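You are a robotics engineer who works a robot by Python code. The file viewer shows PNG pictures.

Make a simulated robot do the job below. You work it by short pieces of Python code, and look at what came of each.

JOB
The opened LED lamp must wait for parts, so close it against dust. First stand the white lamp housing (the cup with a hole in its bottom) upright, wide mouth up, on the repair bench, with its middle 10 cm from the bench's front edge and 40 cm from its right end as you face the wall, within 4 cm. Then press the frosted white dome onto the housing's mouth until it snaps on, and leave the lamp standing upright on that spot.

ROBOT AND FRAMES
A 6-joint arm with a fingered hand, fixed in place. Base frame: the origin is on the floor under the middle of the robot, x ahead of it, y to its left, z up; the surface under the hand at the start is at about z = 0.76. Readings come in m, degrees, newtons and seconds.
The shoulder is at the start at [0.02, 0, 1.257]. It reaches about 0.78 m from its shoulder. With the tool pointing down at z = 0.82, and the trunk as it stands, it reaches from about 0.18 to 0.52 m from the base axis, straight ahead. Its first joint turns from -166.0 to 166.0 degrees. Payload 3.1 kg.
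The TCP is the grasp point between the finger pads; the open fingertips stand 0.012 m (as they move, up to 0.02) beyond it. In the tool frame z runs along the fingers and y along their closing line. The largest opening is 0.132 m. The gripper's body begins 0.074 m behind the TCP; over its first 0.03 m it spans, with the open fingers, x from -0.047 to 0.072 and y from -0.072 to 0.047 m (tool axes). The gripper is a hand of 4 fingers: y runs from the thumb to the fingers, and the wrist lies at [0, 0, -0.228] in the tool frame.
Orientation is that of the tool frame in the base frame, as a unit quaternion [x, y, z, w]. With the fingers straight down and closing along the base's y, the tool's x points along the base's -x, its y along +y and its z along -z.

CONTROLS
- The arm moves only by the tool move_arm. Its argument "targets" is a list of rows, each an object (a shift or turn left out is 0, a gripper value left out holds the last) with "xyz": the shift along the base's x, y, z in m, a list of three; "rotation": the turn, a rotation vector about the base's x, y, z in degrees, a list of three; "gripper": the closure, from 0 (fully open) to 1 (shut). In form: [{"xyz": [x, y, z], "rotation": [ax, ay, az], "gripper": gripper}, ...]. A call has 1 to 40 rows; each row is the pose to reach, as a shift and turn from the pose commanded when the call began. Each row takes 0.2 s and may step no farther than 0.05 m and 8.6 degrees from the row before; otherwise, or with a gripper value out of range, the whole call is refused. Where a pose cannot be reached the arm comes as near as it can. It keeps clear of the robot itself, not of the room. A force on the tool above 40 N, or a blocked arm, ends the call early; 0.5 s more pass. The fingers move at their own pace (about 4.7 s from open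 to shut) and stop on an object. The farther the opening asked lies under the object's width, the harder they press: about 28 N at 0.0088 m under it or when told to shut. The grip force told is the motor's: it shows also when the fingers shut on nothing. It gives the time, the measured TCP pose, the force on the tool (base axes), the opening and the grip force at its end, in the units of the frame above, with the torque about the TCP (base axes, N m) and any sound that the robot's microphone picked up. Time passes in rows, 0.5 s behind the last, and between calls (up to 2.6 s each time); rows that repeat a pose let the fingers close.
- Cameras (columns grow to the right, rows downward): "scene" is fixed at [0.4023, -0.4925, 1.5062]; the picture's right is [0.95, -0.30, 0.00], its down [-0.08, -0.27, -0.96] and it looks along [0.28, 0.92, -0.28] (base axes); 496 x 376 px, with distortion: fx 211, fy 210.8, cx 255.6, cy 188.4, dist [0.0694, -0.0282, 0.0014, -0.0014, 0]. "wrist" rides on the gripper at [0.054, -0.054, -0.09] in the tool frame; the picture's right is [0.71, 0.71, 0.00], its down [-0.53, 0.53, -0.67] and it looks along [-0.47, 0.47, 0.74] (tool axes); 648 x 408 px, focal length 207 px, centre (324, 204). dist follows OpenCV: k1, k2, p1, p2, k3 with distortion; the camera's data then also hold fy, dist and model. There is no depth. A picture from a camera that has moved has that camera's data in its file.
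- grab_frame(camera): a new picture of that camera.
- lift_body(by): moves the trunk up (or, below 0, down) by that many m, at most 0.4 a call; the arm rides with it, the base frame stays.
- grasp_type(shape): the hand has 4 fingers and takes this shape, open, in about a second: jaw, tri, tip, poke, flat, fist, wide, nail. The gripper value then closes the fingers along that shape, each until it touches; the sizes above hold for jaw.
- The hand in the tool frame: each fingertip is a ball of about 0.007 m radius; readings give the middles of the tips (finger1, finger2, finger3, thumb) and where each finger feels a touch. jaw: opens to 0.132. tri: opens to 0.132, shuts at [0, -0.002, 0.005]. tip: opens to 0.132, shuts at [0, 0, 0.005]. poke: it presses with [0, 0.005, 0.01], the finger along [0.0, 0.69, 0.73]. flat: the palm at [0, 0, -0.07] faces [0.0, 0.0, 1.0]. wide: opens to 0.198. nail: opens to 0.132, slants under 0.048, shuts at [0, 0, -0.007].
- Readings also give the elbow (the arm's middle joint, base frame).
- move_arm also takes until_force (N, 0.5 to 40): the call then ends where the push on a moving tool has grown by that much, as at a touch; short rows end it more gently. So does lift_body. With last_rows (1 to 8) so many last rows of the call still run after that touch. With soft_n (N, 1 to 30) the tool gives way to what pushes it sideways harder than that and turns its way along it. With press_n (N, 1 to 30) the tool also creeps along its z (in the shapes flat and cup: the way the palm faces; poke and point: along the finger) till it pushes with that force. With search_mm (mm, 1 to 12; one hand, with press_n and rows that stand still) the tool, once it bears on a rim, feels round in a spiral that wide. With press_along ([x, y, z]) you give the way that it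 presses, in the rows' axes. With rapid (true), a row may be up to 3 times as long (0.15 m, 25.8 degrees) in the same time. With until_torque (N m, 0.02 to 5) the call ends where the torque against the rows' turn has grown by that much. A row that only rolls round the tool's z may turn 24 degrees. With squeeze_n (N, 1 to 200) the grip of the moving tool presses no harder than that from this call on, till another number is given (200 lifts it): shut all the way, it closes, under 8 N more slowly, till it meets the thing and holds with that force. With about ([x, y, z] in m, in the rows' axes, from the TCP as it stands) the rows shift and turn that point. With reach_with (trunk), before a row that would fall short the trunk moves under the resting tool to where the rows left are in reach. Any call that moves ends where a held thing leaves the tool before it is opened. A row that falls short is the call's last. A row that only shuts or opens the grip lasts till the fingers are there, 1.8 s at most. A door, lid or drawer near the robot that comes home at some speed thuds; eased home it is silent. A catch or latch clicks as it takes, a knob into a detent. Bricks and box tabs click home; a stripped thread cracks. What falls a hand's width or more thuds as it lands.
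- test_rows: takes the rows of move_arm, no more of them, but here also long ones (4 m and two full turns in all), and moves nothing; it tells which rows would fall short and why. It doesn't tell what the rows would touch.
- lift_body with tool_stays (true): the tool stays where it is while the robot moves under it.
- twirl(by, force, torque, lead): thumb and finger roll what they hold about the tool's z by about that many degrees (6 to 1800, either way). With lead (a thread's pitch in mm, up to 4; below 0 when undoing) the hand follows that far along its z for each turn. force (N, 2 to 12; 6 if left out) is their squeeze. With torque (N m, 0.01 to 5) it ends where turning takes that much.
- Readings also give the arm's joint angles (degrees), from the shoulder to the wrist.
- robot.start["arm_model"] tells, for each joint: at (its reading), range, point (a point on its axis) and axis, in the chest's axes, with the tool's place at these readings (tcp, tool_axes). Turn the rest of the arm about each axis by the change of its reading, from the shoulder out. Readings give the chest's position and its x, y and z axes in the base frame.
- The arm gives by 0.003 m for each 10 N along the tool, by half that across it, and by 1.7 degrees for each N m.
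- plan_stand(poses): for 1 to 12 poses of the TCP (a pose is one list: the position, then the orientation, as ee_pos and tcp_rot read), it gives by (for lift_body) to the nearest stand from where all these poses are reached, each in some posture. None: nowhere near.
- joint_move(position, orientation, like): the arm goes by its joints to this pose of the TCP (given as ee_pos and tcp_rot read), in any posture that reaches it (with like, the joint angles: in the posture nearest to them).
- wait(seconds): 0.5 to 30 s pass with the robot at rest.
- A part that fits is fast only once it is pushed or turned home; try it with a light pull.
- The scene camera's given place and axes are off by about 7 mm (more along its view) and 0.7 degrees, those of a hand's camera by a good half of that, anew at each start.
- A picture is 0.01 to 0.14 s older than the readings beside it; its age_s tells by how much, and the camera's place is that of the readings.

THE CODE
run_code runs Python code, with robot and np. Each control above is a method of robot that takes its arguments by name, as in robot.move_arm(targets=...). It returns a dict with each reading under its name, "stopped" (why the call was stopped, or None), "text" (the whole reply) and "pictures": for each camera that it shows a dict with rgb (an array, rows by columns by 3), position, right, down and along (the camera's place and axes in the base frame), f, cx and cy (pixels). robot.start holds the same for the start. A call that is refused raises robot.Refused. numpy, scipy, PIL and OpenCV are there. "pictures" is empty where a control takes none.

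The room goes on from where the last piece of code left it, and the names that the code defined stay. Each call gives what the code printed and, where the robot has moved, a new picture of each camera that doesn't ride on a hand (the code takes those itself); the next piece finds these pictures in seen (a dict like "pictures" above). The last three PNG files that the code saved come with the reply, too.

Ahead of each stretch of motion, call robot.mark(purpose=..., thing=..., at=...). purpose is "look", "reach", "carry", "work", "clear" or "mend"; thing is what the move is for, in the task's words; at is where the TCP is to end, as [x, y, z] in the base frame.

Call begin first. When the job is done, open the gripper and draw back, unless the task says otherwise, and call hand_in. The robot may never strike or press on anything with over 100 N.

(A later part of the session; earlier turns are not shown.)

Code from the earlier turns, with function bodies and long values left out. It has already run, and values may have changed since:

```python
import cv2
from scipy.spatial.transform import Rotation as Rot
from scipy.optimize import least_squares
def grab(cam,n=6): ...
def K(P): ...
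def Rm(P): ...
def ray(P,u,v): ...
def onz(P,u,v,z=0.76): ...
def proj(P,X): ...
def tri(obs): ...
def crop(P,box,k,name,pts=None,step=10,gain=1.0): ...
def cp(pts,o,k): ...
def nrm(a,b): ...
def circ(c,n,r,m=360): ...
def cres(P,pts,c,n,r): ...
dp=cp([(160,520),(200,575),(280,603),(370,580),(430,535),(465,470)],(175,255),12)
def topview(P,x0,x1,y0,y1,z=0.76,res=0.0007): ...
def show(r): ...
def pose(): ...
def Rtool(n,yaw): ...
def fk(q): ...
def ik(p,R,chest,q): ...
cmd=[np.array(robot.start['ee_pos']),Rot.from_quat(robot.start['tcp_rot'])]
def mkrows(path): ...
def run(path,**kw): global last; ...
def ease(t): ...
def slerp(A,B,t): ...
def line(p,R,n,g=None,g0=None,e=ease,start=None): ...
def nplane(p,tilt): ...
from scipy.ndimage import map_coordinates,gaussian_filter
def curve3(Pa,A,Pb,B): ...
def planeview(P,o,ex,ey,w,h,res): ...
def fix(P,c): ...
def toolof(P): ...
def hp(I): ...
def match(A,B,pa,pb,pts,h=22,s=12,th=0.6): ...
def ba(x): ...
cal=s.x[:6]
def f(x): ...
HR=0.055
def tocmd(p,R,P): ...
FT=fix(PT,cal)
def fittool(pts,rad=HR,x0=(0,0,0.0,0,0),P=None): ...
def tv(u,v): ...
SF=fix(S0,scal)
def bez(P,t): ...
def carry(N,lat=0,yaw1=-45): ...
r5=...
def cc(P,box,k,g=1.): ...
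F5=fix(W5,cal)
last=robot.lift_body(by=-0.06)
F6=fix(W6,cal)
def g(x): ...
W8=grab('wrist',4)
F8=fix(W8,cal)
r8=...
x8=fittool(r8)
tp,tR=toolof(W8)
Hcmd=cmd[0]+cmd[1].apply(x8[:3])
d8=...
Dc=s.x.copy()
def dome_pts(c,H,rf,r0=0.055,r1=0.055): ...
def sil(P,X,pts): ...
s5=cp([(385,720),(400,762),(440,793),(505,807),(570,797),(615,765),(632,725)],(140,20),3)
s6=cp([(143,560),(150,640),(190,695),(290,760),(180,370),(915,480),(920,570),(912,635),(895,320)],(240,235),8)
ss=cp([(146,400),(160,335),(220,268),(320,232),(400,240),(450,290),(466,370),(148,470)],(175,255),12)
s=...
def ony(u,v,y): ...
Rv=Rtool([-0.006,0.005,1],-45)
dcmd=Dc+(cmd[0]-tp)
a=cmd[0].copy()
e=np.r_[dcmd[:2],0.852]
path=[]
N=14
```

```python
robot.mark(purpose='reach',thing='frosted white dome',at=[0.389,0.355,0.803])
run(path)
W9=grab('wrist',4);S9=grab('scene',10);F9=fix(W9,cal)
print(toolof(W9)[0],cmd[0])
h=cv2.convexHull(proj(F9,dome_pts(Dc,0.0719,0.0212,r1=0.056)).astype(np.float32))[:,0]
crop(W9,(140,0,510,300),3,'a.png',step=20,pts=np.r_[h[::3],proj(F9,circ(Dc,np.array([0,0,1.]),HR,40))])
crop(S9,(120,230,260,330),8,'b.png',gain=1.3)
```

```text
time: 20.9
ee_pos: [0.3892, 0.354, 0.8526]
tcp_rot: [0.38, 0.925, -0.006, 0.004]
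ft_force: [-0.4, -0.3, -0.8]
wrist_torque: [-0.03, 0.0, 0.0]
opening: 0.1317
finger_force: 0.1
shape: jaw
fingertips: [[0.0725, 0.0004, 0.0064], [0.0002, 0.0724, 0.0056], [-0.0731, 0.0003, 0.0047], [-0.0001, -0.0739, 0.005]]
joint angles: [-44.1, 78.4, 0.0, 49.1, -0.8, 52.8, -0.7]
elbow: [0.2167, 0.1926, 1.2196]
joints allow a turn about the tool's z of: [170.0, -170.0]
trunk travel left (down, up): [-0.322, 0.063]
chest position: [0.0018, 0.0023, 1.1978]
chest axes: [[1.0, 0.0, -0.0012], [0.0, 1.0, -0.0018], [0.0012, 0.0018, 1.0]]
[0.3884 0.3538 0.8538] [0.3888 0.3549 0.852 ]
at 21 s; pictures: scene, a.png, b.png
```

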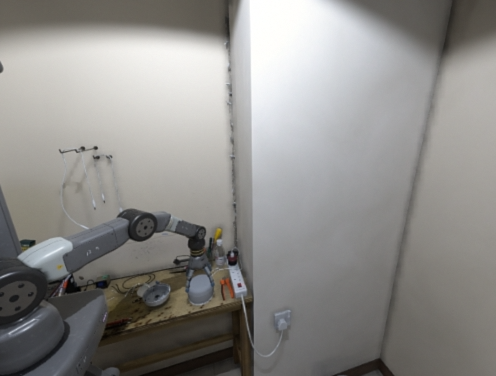

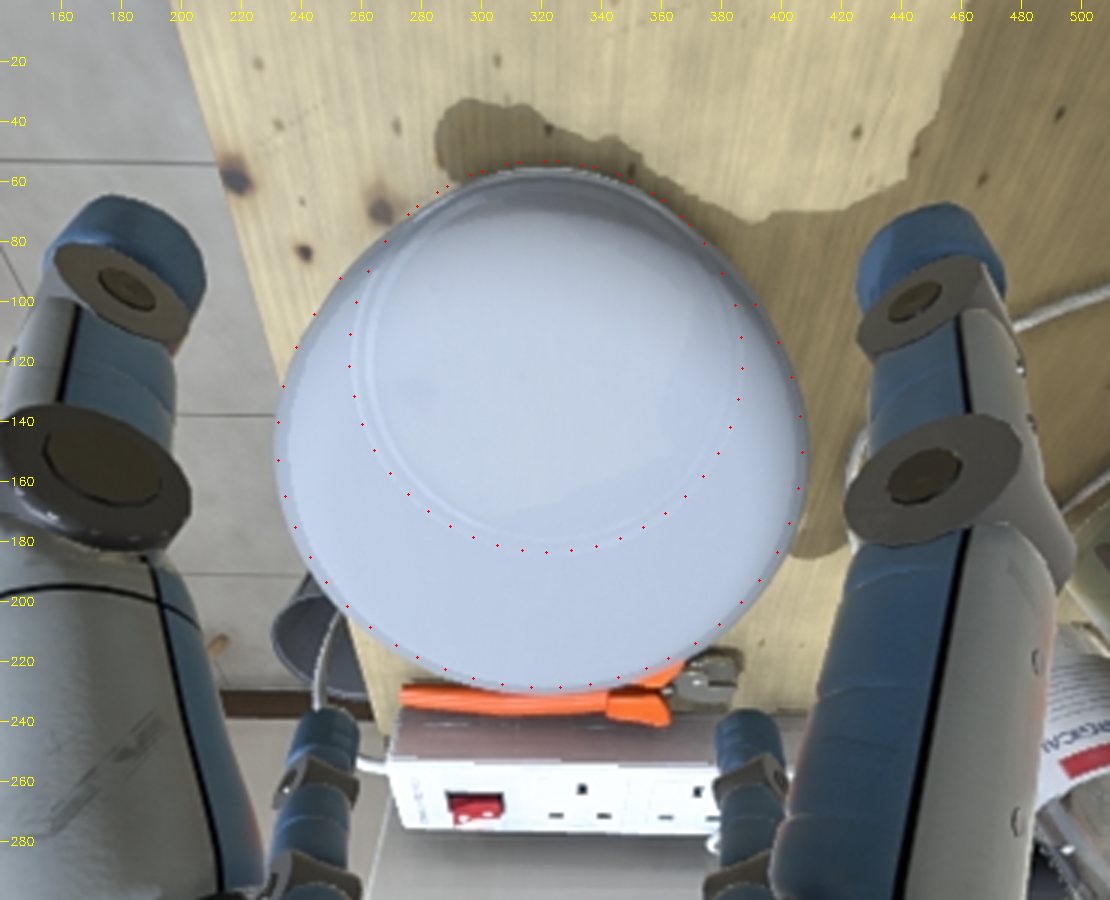

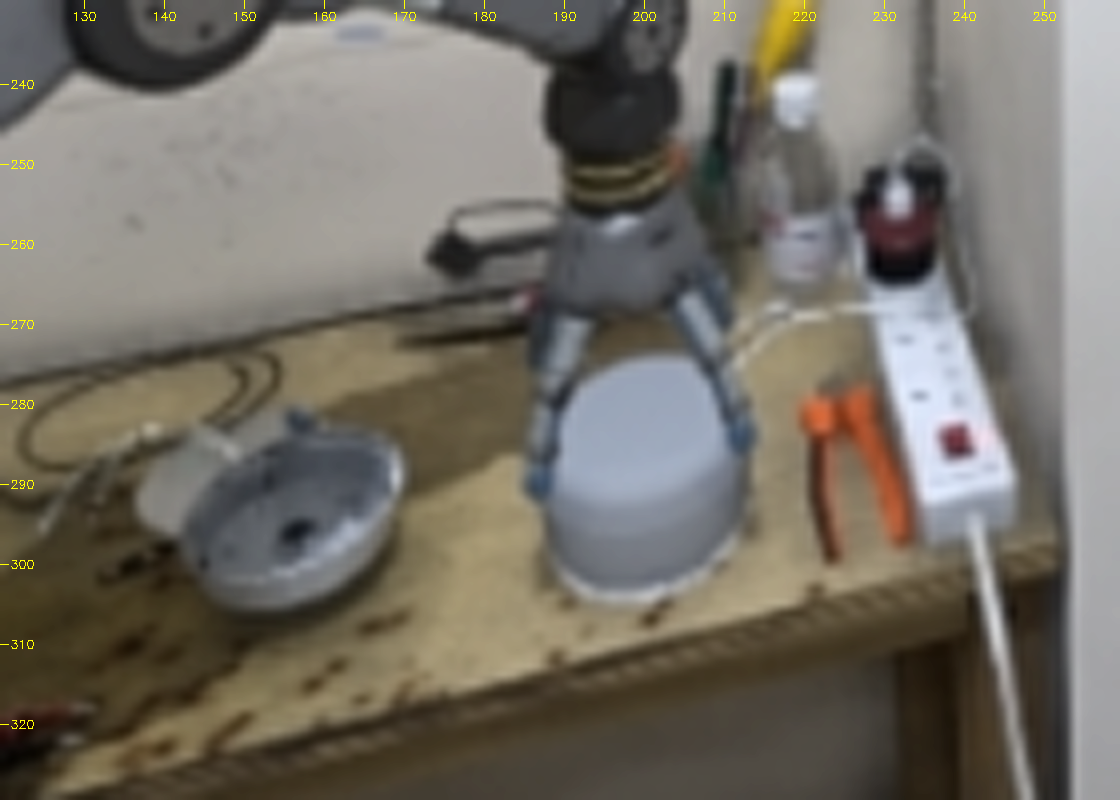

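```python
e=np.array([0.3897,0.3547,0.805])
run(line(e,cmd[1],8,e=lambda t:t),until_force=4)
W10=grab('wrist',4)
if not last['stopped']:
    run([(cmd[0],cmd[1],0.35)],squeeze_n=24)
W11=grab('wrist',4)
crop(W10,(120,0,530,340),3,'a.png',step=20)
crop(W11,(120,0,530,340),3,'b.png',step=20)
```

```text
time: 23.2
ee_pos: [0.3897, 0.3521, 0.8041]
tcp_rot: [0.38, 0.925, -0.006, 0.004]
ft_force: [-0.1, 0.3, -0.2]
wrist_torque: [0.02, -0.01, -0.03]
opening: 0.1317
finger_force: 0.1
shape: jaw
fingertips: [[0.0725, 0.0004, 0.0064], [0.0002, 0.0724, 0.0056], [-0.0731, 0.0003, 0.0047], [-0.0001, -0.0739, 0.005]]
joint angles: [-43.9, 88.5, 0.0, 38.9, -0.8, 52.9, -0.9]
elbow: [0.2185, 0.1923, 1.174]
joints allow a turn about the tool's z of: [170.0, -170.0]
trunk travel left (down, up): [-0.322, 0.063]
chest position: [0.0018, 0.0023, 1.1978]
chest axes: [[1.0, 0.0, -0.0012], [0.0, 1.0, -0.0019], [0.0012, 0.0019, 1.0]]
time: 24.4
ee_pos: [0.3898, 0.3523, 0.8043]
tcp_rot: [0.38, 0.925, -0.006, 0.004]
ft_force: [-0.3, 0.6, 0.3]
mean force: [-0.14, -0.14, -0.07]
wrist_torque: [0.03, -0.01, 0.0]
opening: 0.109
finger_force: 23.7
shape: jaw
fingertips: [[0.0599, 0.0005, 0.0063], [0.0002, 0.0588, 0.0061], [-0.0588, 0.0001, 0.0063], [-0.0002, -0.0594, 0.0056]]
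touch: [[0.0558, 0.0009, 0.0052], [-0.0009, 0.0557, 0.0061], [-0.0562, -0.0012, 0.0051], [0.001, -0.0571, -0.0139]]
joint angles: [-43.9, 88.4, 0.0, 39.0, -0.8, 52.8, -0.9]
elbow: [0.2185, 0.1923, 1.174]
joints allow a turn about the tool's z of: [170.0, -170.0]
trunk travel left (down, up): [-0.322, 0.063]
chest position: [0.0018, 0.0023, 1.1978]
chest axes: [[1.0, 0.0, -0.0012], [0.0, 1.0, -0.0019], [0.0012, 0.0019, 1.0]]
at 24 s; pictures: scene, a.png, b.png
```

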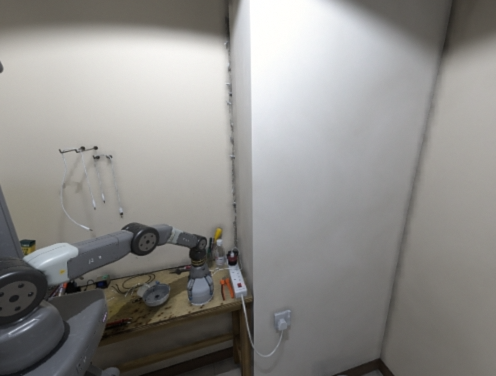

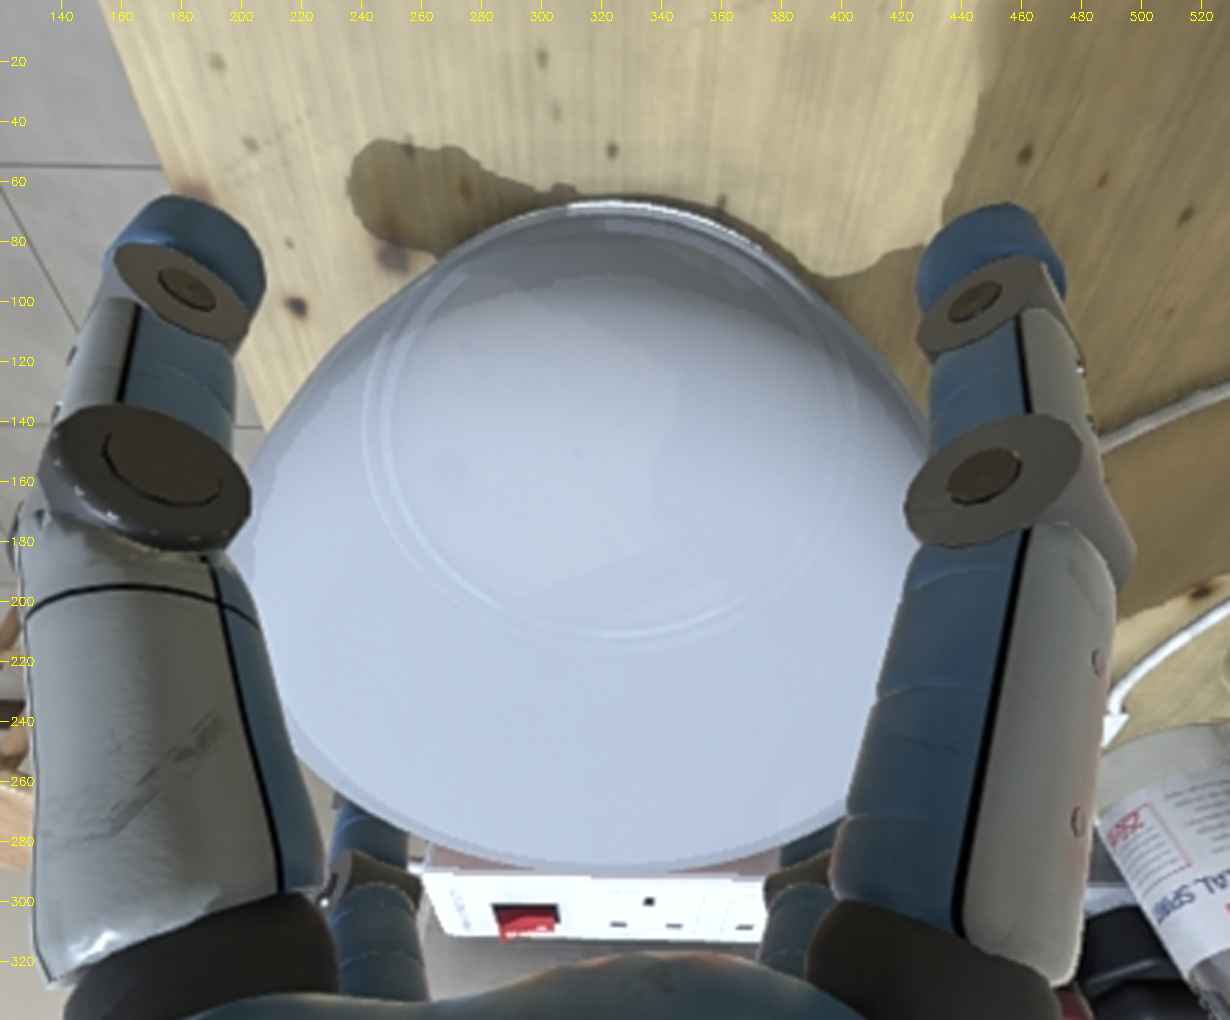

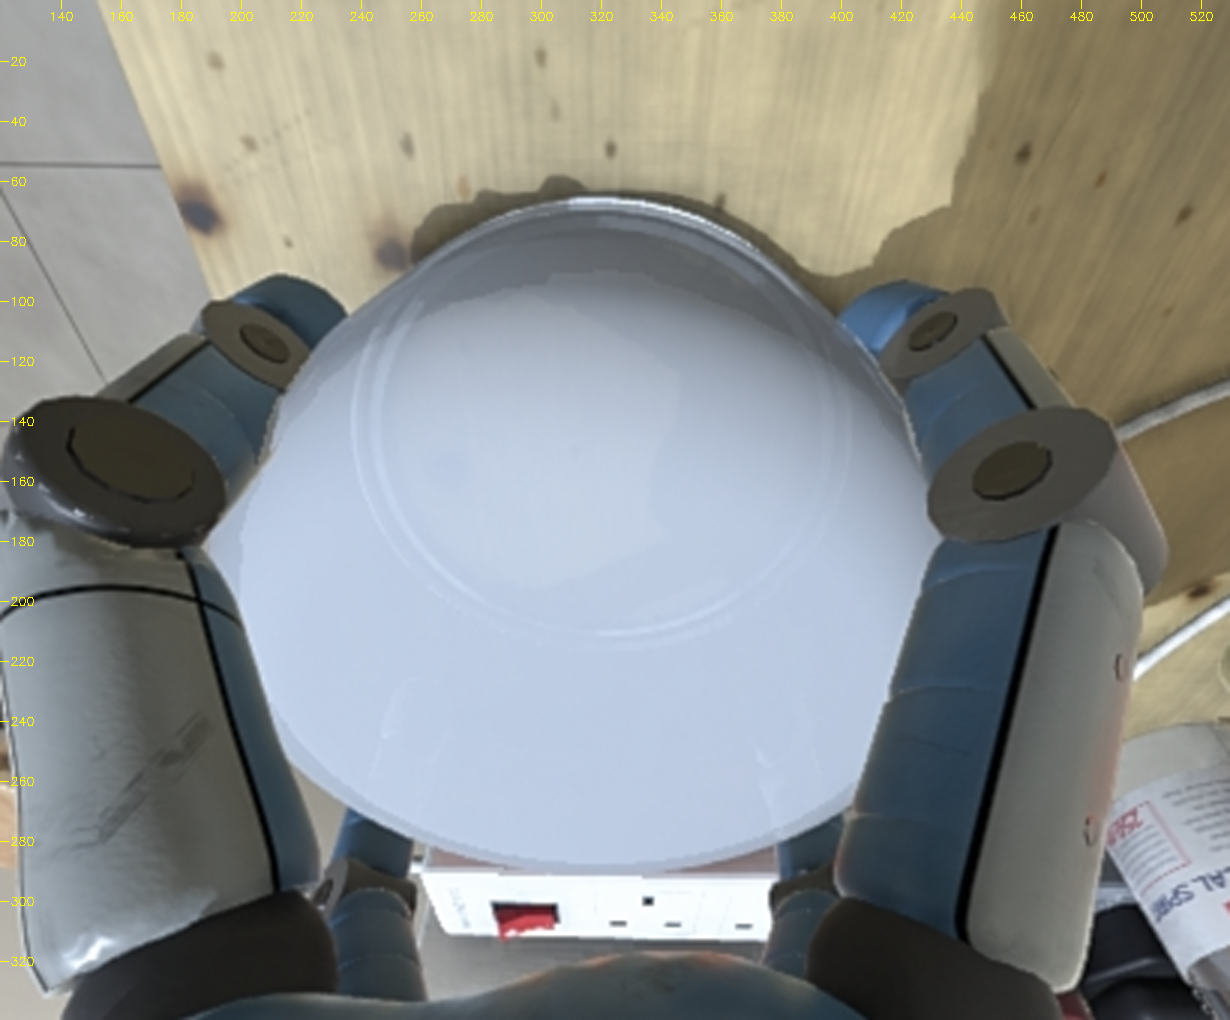

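```python
robot.mark(purpose='carry',thing='frosted white dome',at=[0.210,0.377,0.856])
a=cmd[0].copy();e=np.array([0.2100,0.3770,0.870])
path=[];N=15
for i in range(1,N+1):
    t=ease(i/N);path.append((bez([a,a+[0,0,0.07],a+[-0.005,0,0.10],e+[0.03,-0.003,0.025],e+[0,0,0.02],e],t),cmd[1]))
assert all(p[0][2]>0.869 or p[0][0]>0.345 for p in path)
run(path)
W12=grab('wrist',16);S12=grab('scene',10)
print(toolof(W12)[0])
crop(W12,(200,30,440,240),5,'a.png')
crop(S12,(120,250,200,320),12,'b.png',gain=1.3)
def enh(P,box,k,name,pts=None,gn=10):
    g=P['rgb'].astype(float).mean(2);h=np.clip(128+gn*(gaussian_filter(g,0.6)-gaussian_filter(g,5)),0,255).astype(np.uint8)
    crop({'rgb':np.dstack([h]*3)},box,k,name,pts=pts)
enh(W12,(200,30,440,240),5,'c.png',gn=20)
```

```text
time: 27.8
ee_pos: [0.2108, 0.3751, 0.8704]
tcp_rot: [0.38, 0.925, -0.006, 0.004]
ft_force: [-0.2, -0.7, -0.5]
wrist_torque: [0.0, -0.02, 0.01]
opening: 0.1088
finger_force: 23.7
shape: jaw
fingertips: [[0.0599, 0.0005, 0.0063], [0.0002, 0.0588, 0.0061], [-0.0588, 0.0001, 0.0063], [-0.0002, -0.0594, 0.0056]]
touch: [[0.0563, 0.0021, 0.0057], [-0.0016, 0.0553, 0.0061], [-0.0565, -0.0017, 0.0053], [0.0007, -0.0565, -0.0134]]
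joint angles: [-63.3, 58.5, 0.0, 90.1, -1.0, 31.8, 18.9]
elbow: [0.1358, 0.2251, 1.3101]
joints allow a turn about the tool's z of: [150.0, -190.0]
trunk travel left (down, up): [-0.322, 0.063]
chest position: [0.0013, 0.0025, 1.1978]
chest axes: [[1.0, 0.0, -0.0007], [0.0, 1.0, -0.002], [0.0007, 0.002, 1.0]]
[0.2116 0.3753 0.8709]
at 28 s; pictures: scene, a.png, b.png, c.png
```

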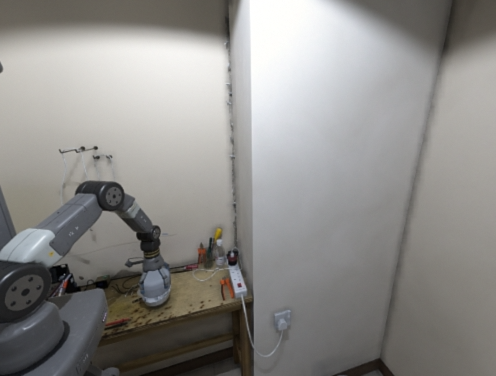

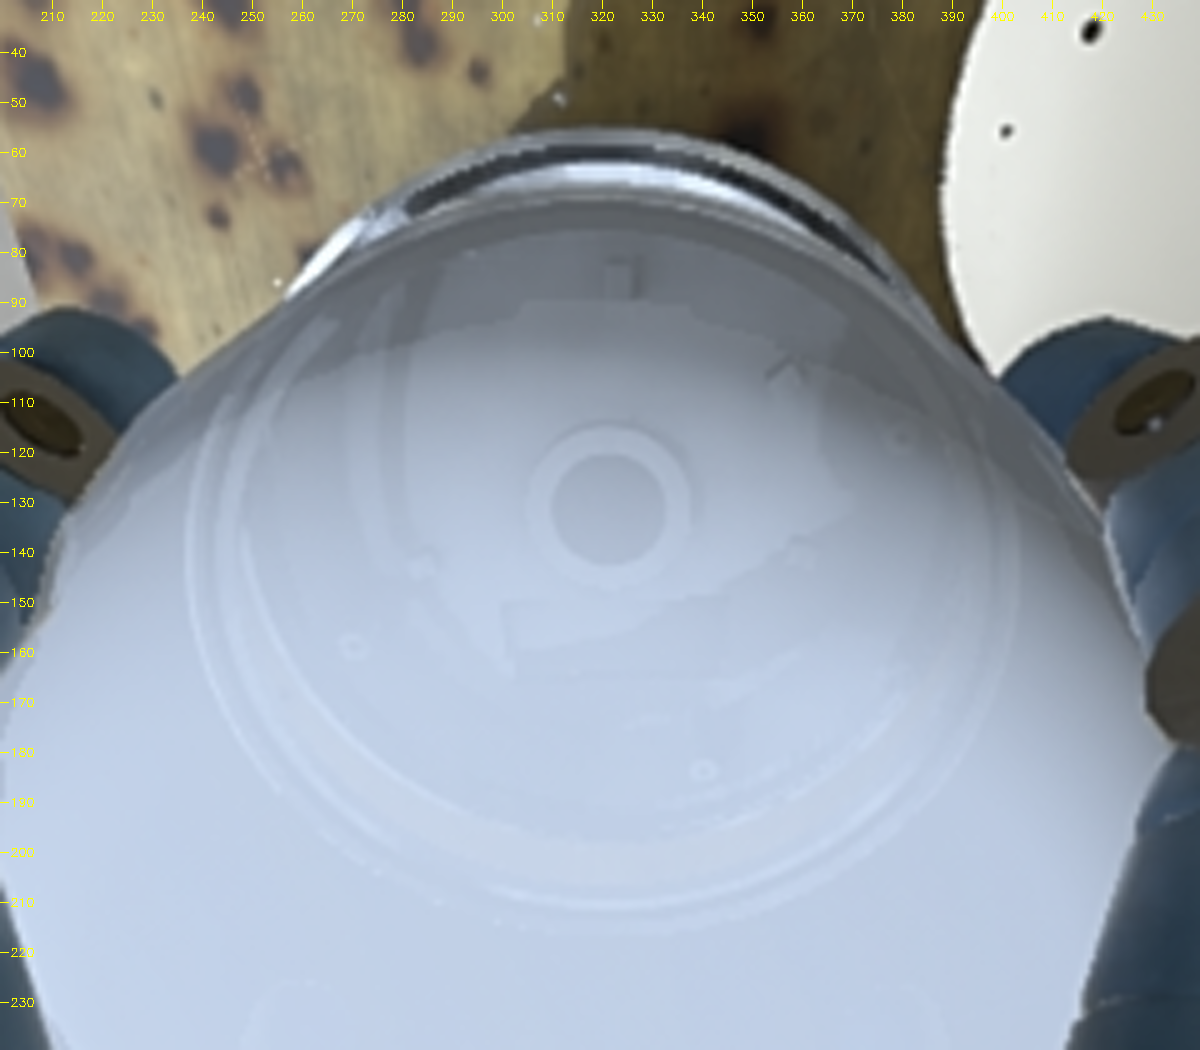

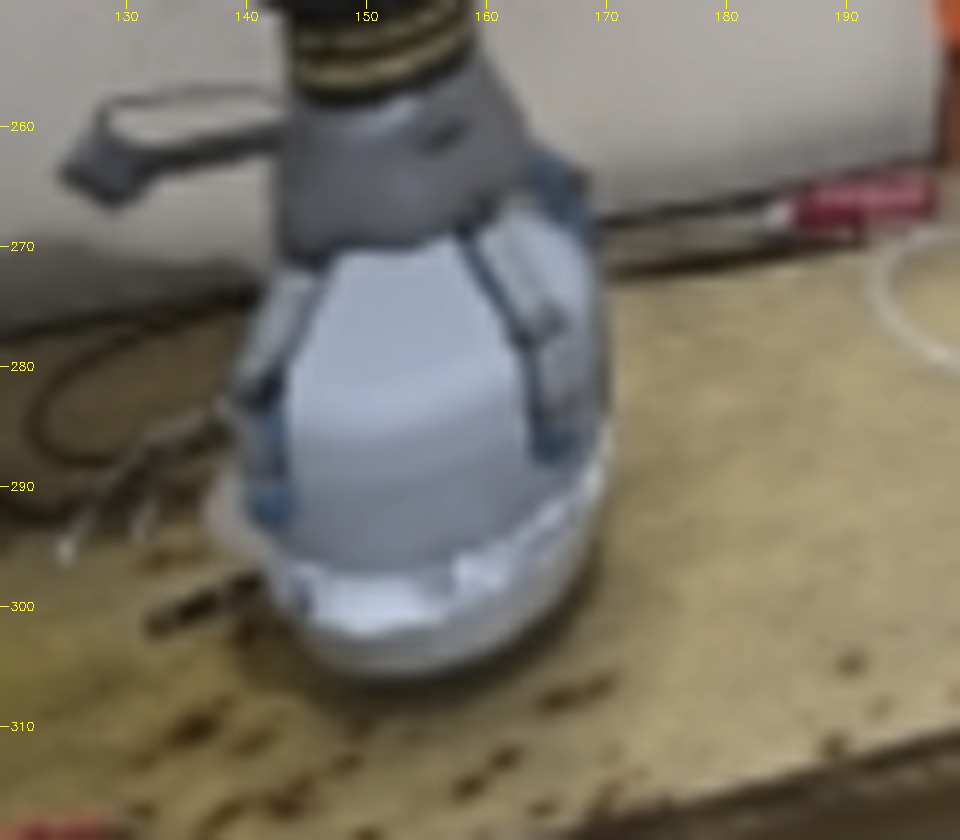

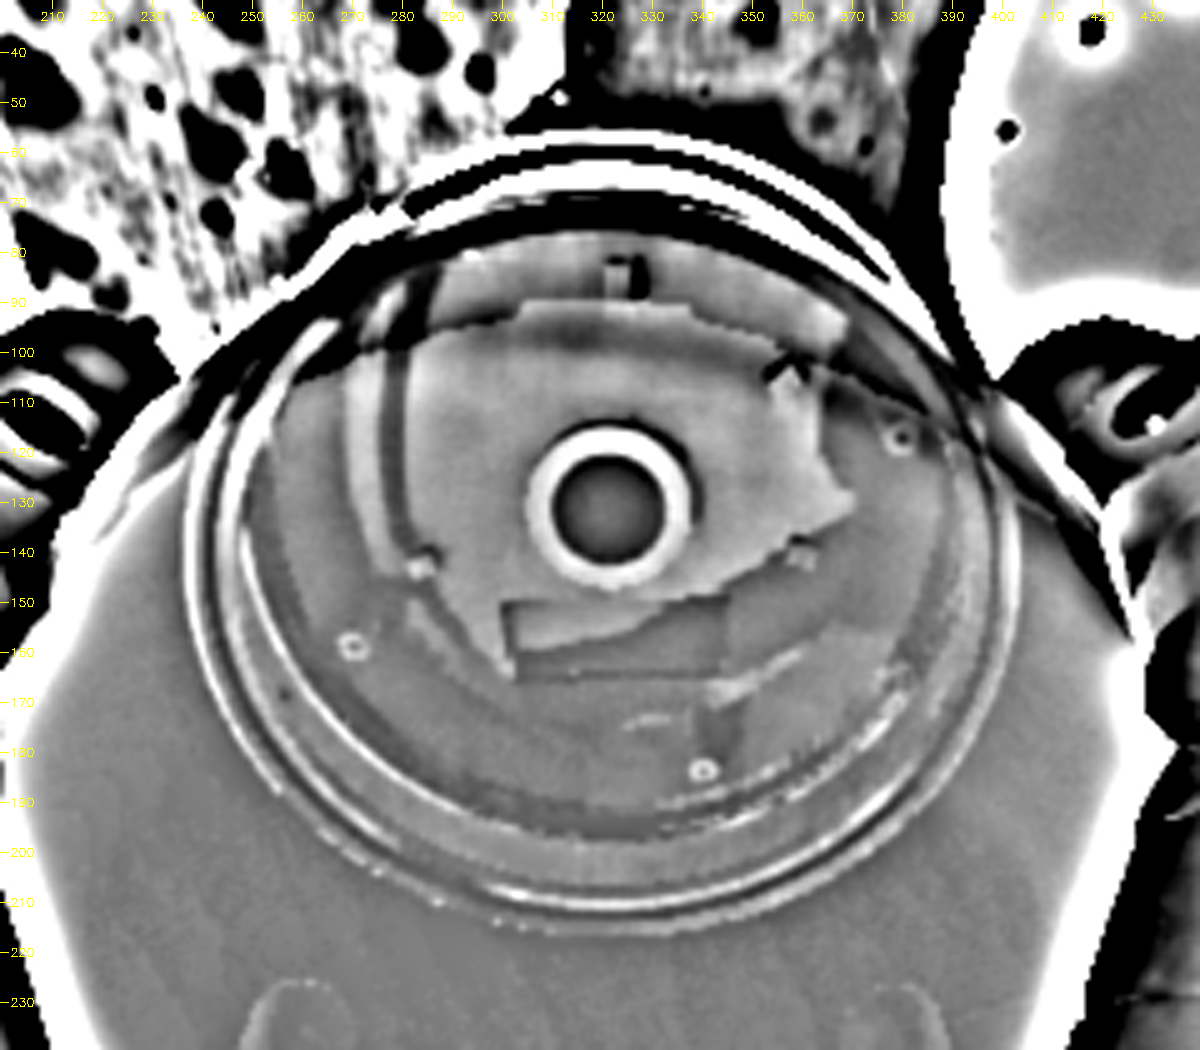

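```python
o=(200,30)
r12=cp([(600,127),(500,141),(420,172),(350,222),(285,296),(700,138),(790,177),(860,235),(905,290),(241,540),(262,630),(320,722),(420,800),(520,838),(610,848),(700,840)],o,5)
h12=cp([(608,453),(552,508),(608,565),(665,508),(568,469),(649,548)],o,5)
def fith(rr,hh,x0):
    def g(y):
        n=np.r_[y[3:5],1];n/=np.linalg.norm(n)
        return np.r_[cres(FT,rr,y[:3],n,HR),cres(FT,hh,y[:3]+0.0213*n,n,0.0092)]
    s=least_squares(g,np.array(x0)+1e-4,x_scale=0.001);print('housing',s.x[:3],np.degrees(s.x[3:]),np.std(s.fun));return s.x
x12=fith(r12,h12,[0,0,0.06,0,0])
d12=cp([(184,550),(198,660),(240,745),(280,797),(380,875),(500,925),(620,937),(760,912),(870,852),(960,755),(1008,650),(1021,550),(190,465),(600,190),(480,203),(720,203),(820,243)],o,5)
for rad in (0.055,0.056,0.057): xd=fittool(d12,rad=rad,x0=(0,0,0.037,0,0))
l12=cp([(226,540),(240,650),(290,755),(380,843),(500,893),(620,906),(750,882),(860,815),(930,735),(980,610),(240,440),(280,370),(325,325)],o,5)
for rad in (0.051,0.052,0.053): fittool(l12,rad=rad,x0=(0,0,0.04,0,0))
xd=fittool(d12,rad=0.056,x0=(0,0,0.037,0,0))
nn=lambda x:np.r_[x[3:5],1]/np.linalg.norm(np.r_[x[3:5],1])
enh(W12,(200,30,440,240),5,'c.png',gn=12,pts=np.r_[proj(FT,circ(x12[:3],nn(x12),HR,80)),proj(FT,circ(xd[:3],nn(xd),0.056,80))])
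print(cmd[1].apply(x12[:3]-xd[:3]),pose()[1].apply(x12[:3]-xd[:3]))
```

```text
housing [ 0.0017 -0.0006  0.0609] [-0.7346  1.2579] 0.5229392976518672
centre [0.0005 0.0008 0.0368] tilt [ 1.209  -1.1437] rms 0.37
centre [-0.0005  0.0017  0.039 ] tilt [ 1.209  -1.1437] rms 0.37
centre [-0.0015  0.0026  0.0413] tilt [ 1.209  -1.1437] rms 0.37
centre [0.0016 0.0003 0.0405] tilt [-0.8288 -0.4639] rms 0.46
centre [0.0006 0.0013 0.043 ] tilt [-0.8288 -0.4639] rms 0.46
centre [-0.0004  0.0022  0.0455] tilt [-0.8288 -0.4639] rms 0.46
centre [-0.0005  0.0017  0.039 ] tilt [ 1.209  -1.1437] rms 0.37
[-0.003  -0.0003 -0.0219] [-0.0031 -0.0005 -0.0219]
at 28 s; pictures: c.png
```

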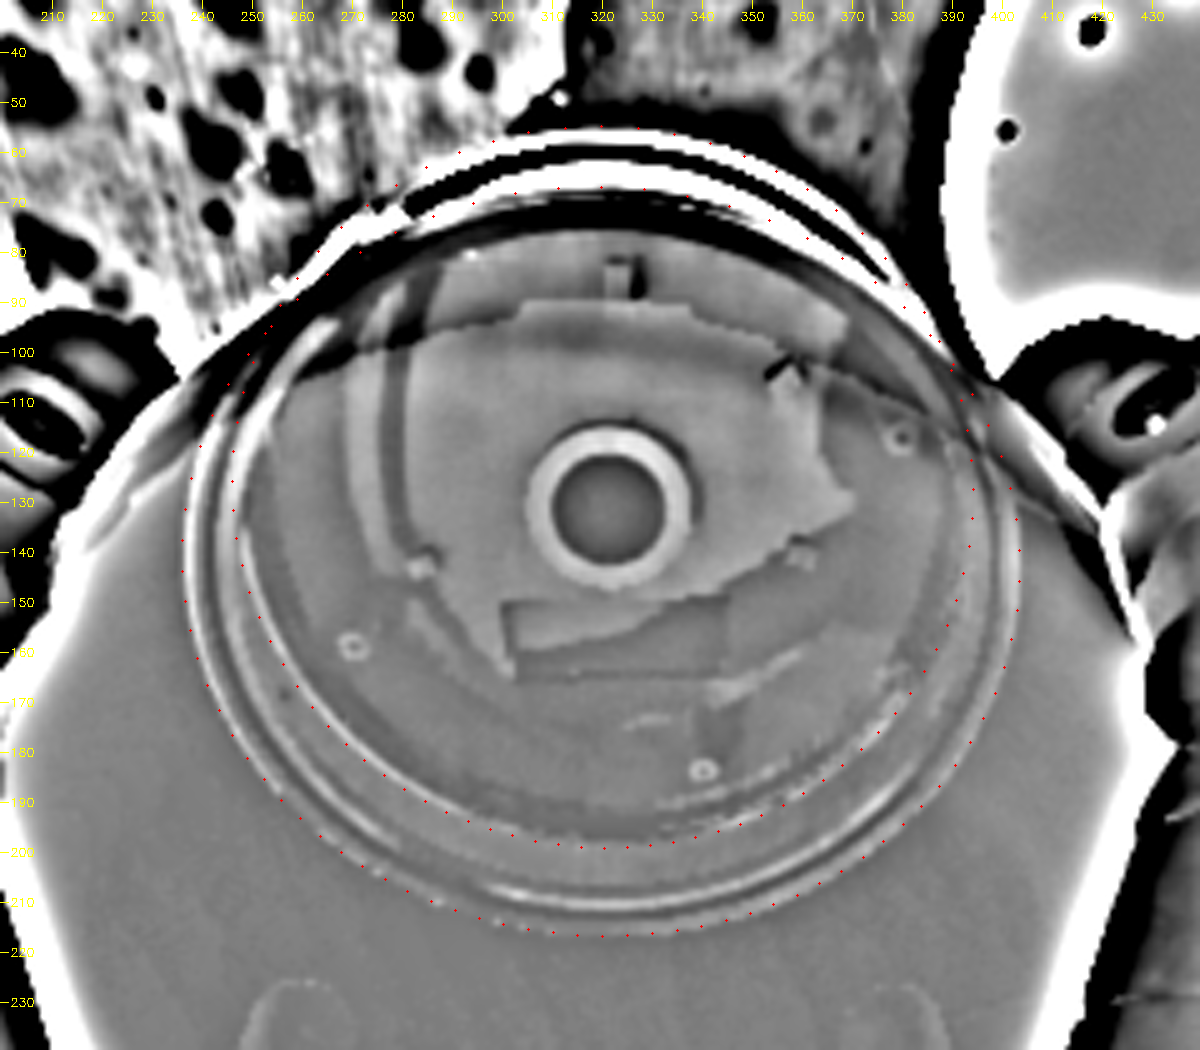

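```python
run(line(cmd[0]+[-0.0026,-0.0004,-0.0125],cmd[1],4))
W13=grab('wrist',16)
sh=np.r_[cmd[1].inv().apply([0.0026,0.0004,0.0125]),0,0]
enh(W13,(200,30,440,240),5,'c.png',gn=16)
crop(W13,(200,30,440,240),5,'a.png',pts=proj(FT,circ((x12+sh)[:3],nn(x12),HR,60)))
```

```text
time: 29.0
ee_pos: [0.2072, 0.3748, 0.8565]
tcp_rot: [0.38, 0.925, -0.006, 0.004]
ft_force: [-0.7, -0.3, -0.5]
wrist_torque: [0.02, 0.0, 0.02]
opening: 0.1088
finger_force: 23.6
shape: jaw
fingertips: [[0.0599, 0.0005, 0.0063], [0.0002, 0.0588, 0.0061], [-0.0588, 0.0001, 0.0063], [-0.0002, -0.0594, 0.0056]]
touch: [[0.0559, 0.0013, 0.006], [-0.001, 0.0553, 0.0062], [-0.055, -0.0006, 0.0048], [0.0014, -0.0577, -0.0139]]
joint angles: [-63.6, 60.5, 0.0, 89.6, -1.0, 30.4, 19.2]
elbow: [0.1349, 0.2275, 1.3034]
joints allow a turn about the tool's z of: [150.0, -190.0]
trunk travel left (down, up): [-0.322, 0.063]
chest position: [0.0009, 0.0024, 1.1971]
chest axes: [[1.0, 0.0, -0.0007], [0.0, 1.0, -0.002], [0.0007, 0.002, 1.0]]
at 29 s; pictures: scene, c.png, a.png
```

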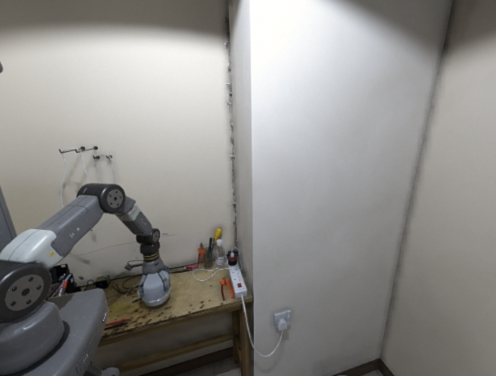

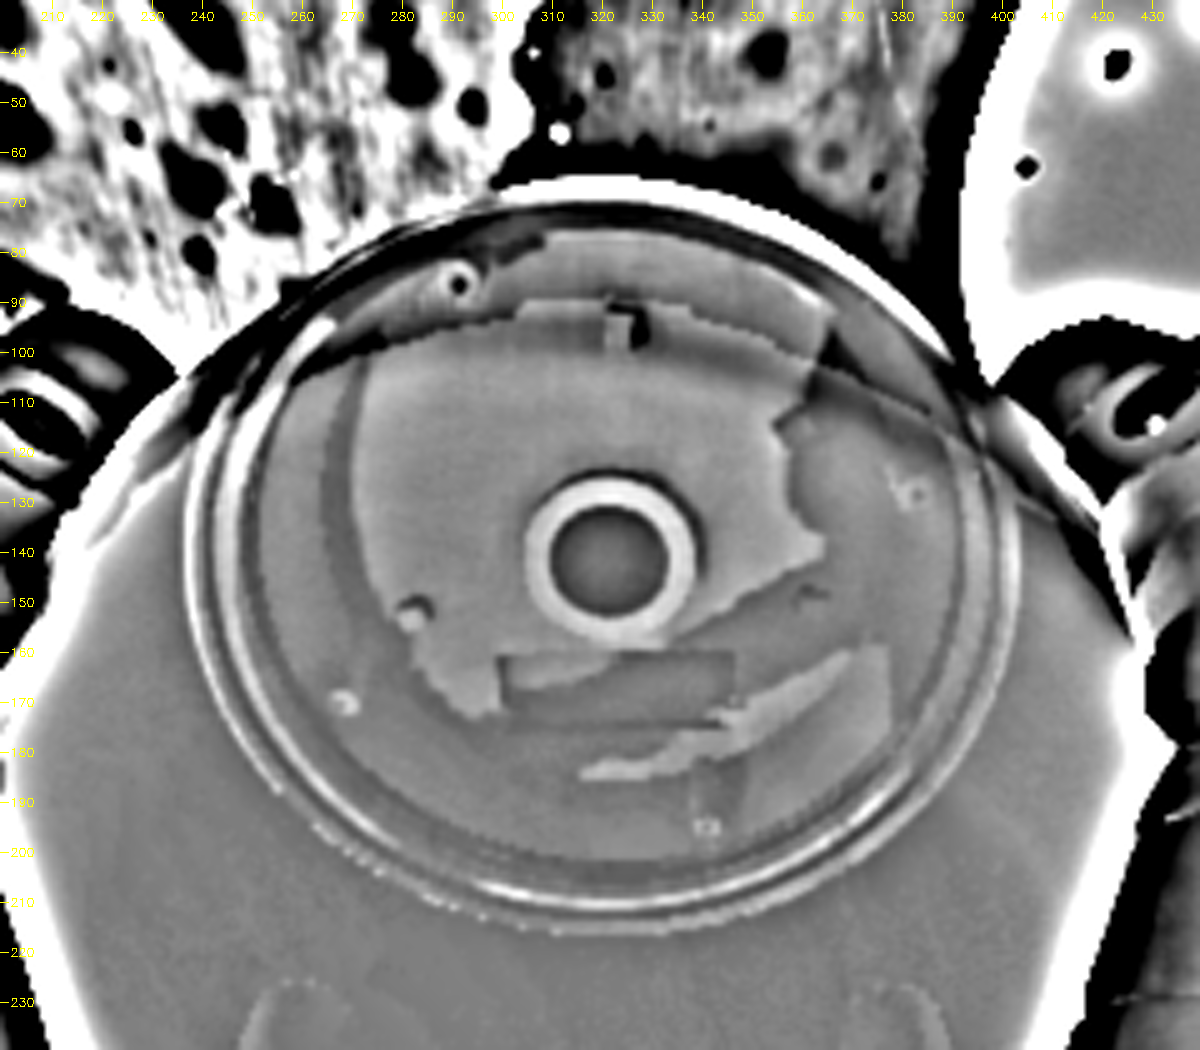

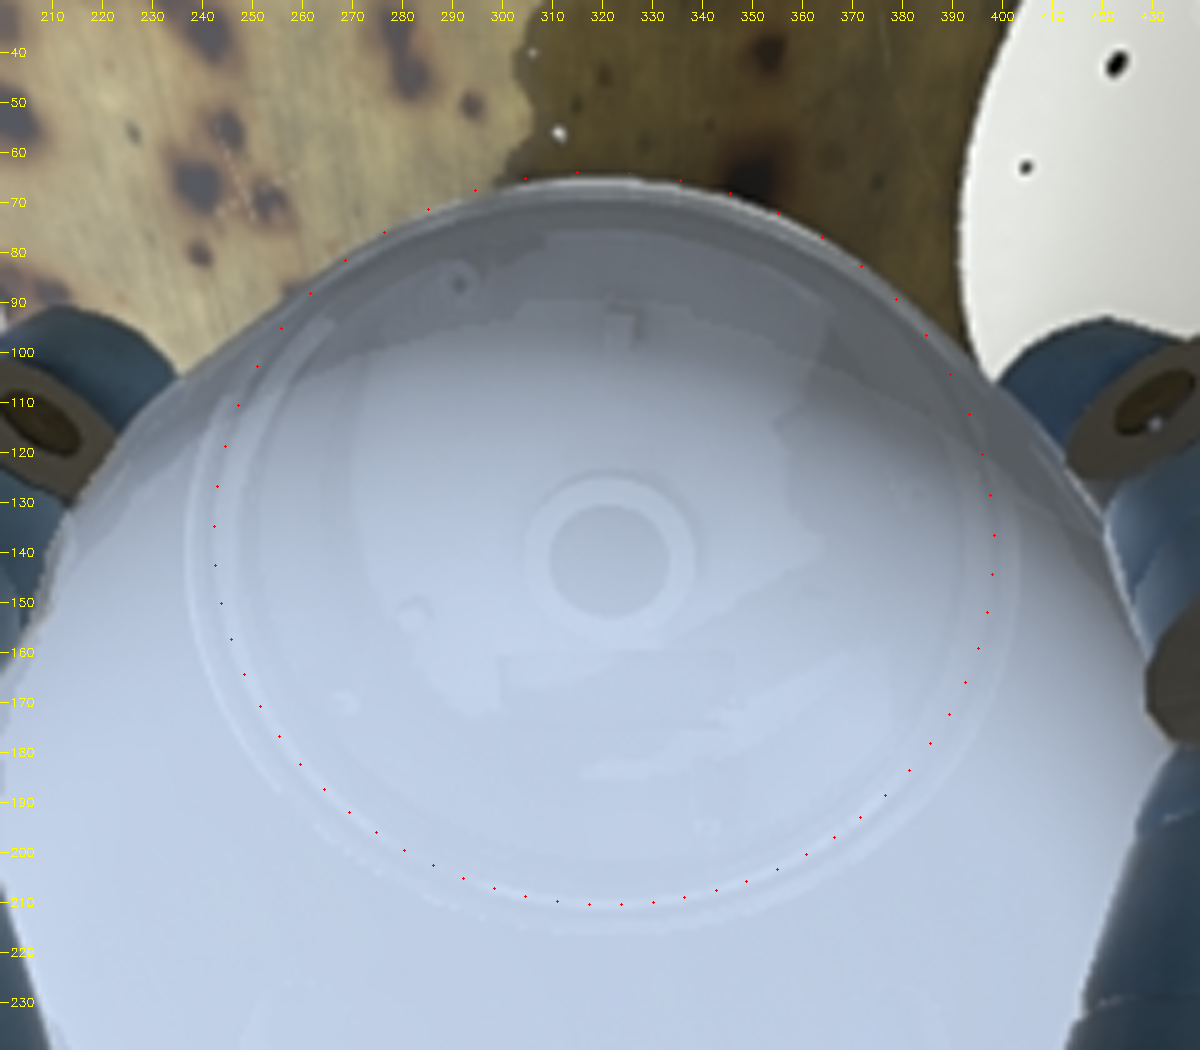

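```python
robot.mark(purpose='work',thing='frosted white dome',at=[0.208,0.376,0.845])
a=cmd[0]+[0.0005,0.0003,0];Rk=cmd[1]
run([(a+[0,0,-0.0015*i],Rk) for i in range(1,11)],until_force=4)
W14=grab('wrist',16);S14=grab('scene',10)
enh(W14,(200,30,440,240),5,'c.png',gn=16)
crop(W14,(200,30,440,240),5,'a.png')
crop(S14,(120,250,200,320),12,'b.png',gain=1.3)
```

```text
time: 30.2
ee_pos: [0.2091, 0.3757, 0.8551]
tcp_rot: [0.38, 0.925, -0.005, 0.003]
ft_force: [0.3, 0.3, 1.0]
wrist_torque: [0.01, 0.04, -0.02]
opening: 0.1087
finger_force: 24.0
shape: jaw
fingertips: [[0.0599, 0.0005, 0.0063], [0.0002, 0.0588, 0.0061], [-0.0588, 0.0001, 0.0063], [-0.0002, -0.0594, 0.0056]]
touch: [[0.056, 0.0005, 0.006], [-0.0008, 0.056, 0.0062], [-0.0555, -0.001, 0.0049], [0.0011, -0.057, -0.0143]]
joint angles: [-63.6, 60.9, 0.0, 89.1, -0.9, 30.4, 19.0]
elbow: [0.1331, 0.2286, 1.303]
joints allow a turn about the tool's z of: [150.0, -190.0]
trunk travel left (down, up): [-0.322, 0.063]
chest position: [0.0008, 0.0023, 1.1971]
chest axes: [[1.0, 0.0, -0.0006], [0.0, 1.0, -0.0019], [0.0006, 0.0019, 1.0]]
heard: snap
stopped in row 4: the force on the tool changed by as much as was asked; the commanded pose now lies on the row's line, as far along as the tool got
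at 30 s; pictures: scene, c.png, a.png, b.png
```

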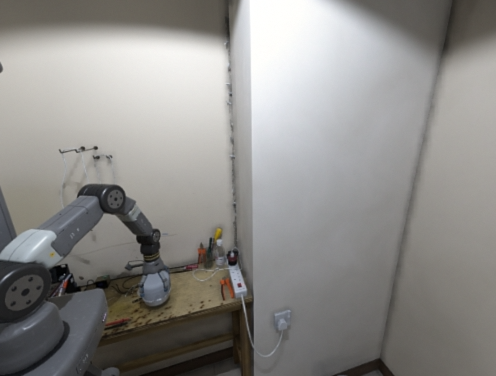

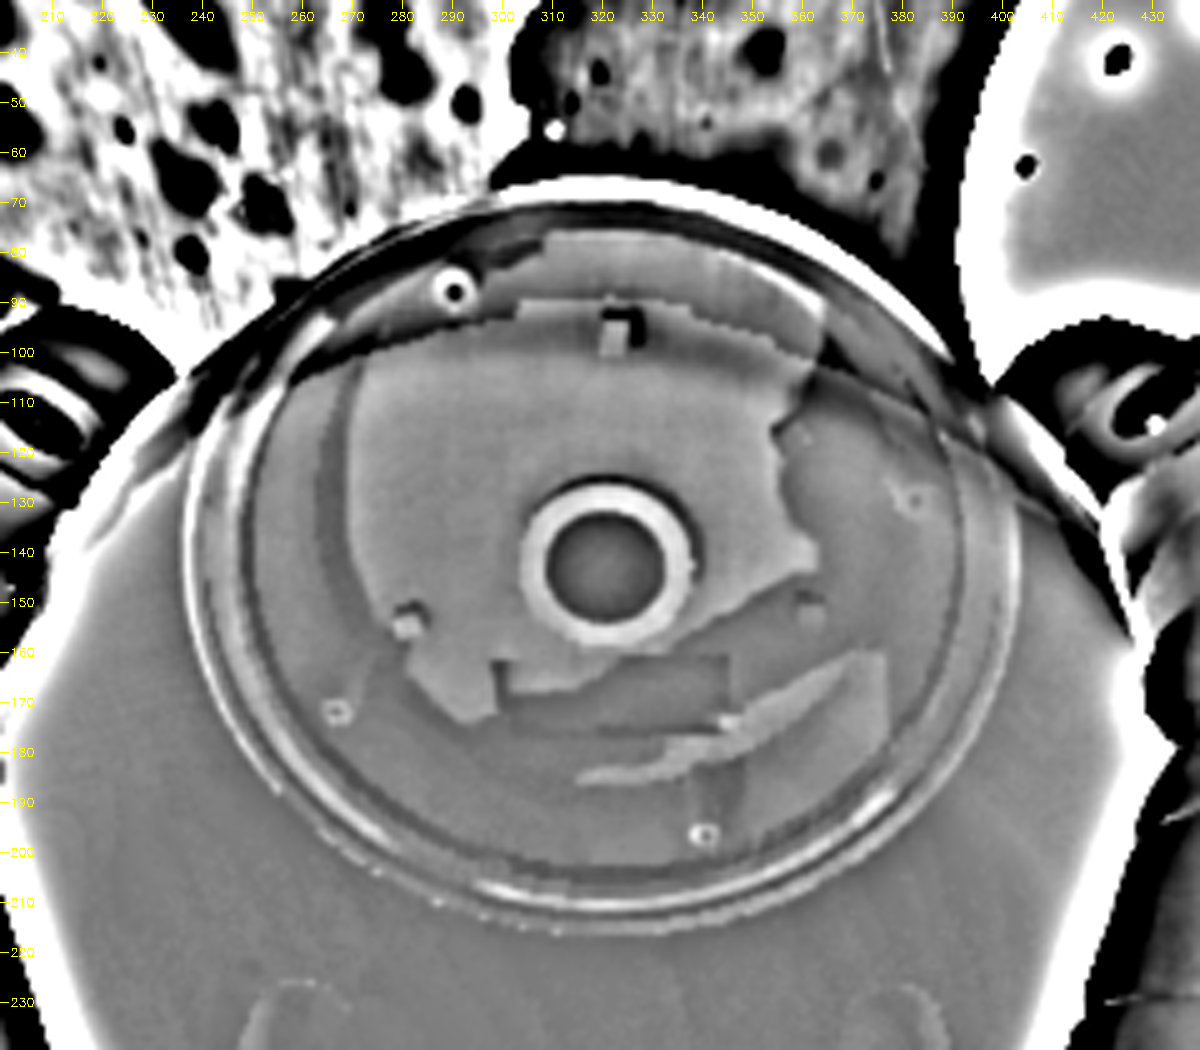

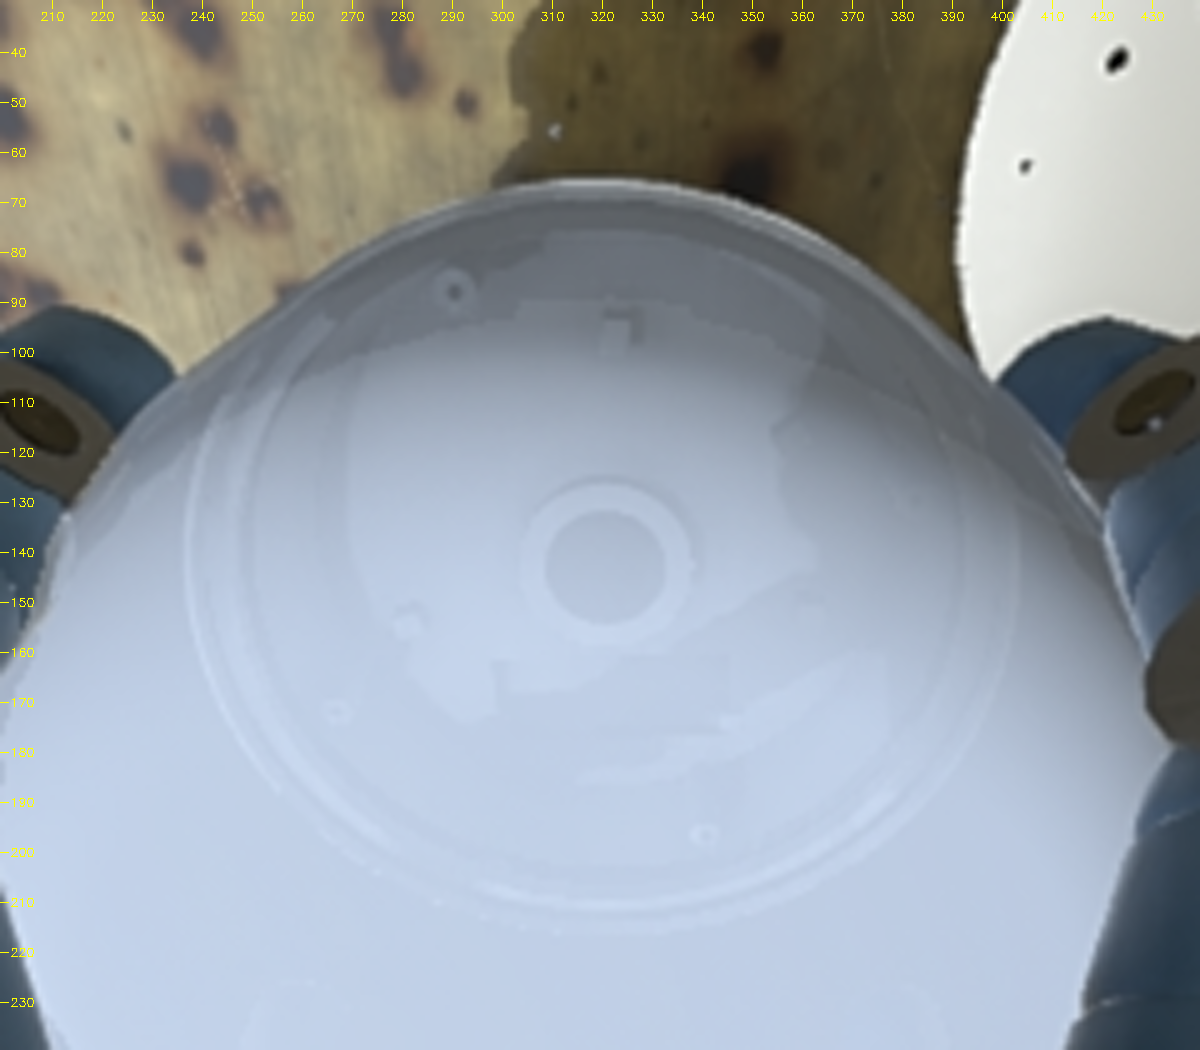

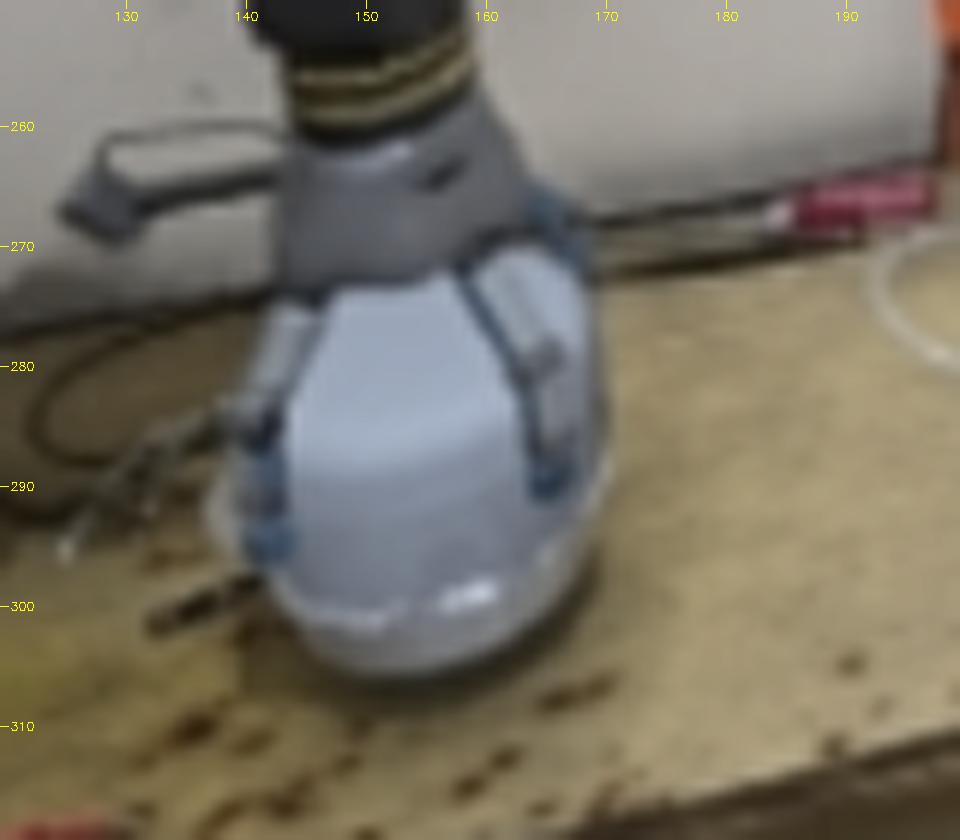

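```python
a=cmd[0].copy();Rk=cmd[1]
run([(a+[0,0,-0.001*i],Rk) for i in range(1,17)],until_force=20)
W15=grab('wrist',16);S15=grab('scene',10)
enh(W15,(200,30,440,240),5,'c.png',gn=16)
crop(W15,(200,30,440,240),5,'a.png')
crop(S15,(120,250,200,320),12,'b.png',gain=1.3)
```

```text
time: 32.8
ee_pos: [0.2088, 0.376, 0.8548]
tcp_rot: [0.38, 0.925, -0.003, 0.005]
ft_force: [-0.1, 1.2, 2.9]
wrist_torque: [0.1, -0.03, 0.03]
opening: 0.1083
finger_force: 24.2
shape: jaw
fingertips: [[0.0599, 0.0005, 0.0063], [0.0002, 0.0588, 0.0061], [-0.0588, 0.0001, 0.0063], [-0.0002, -0.0594, 0.0056]]
touch: [[0.0556, 0.0009, 0.0065], [-0.0003, 0.0557, 0.0062], [-0.0551, -0.0015, 0.0044], [0.0008, -0.0576, -0.0139]]
joint angles: [-63.7, 60.7, 0.0, 89.6, -1.1, 29.7, 19.3]
elbow: [0.1347, 0.2293, 1.3038]
joints allow a turn about the tool's z of: [150.0, -190.0]
trunk travel left (down, up): [-0.322, 0.063]
chest position: [0.0007, 0.0022, 1.197]
chest axes: [[1.0, 0.0, -0.0005], [0.0, 1.0, -0.0018], [0.0005, 0.0018, 1.0]]
stopped in row 10: the force on the tool changed by as much as was asked; the commanded pose now lies on the row's line, as far along as the tool got
at 33 s; pictures: scene, c.png, a.png, b.png
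```

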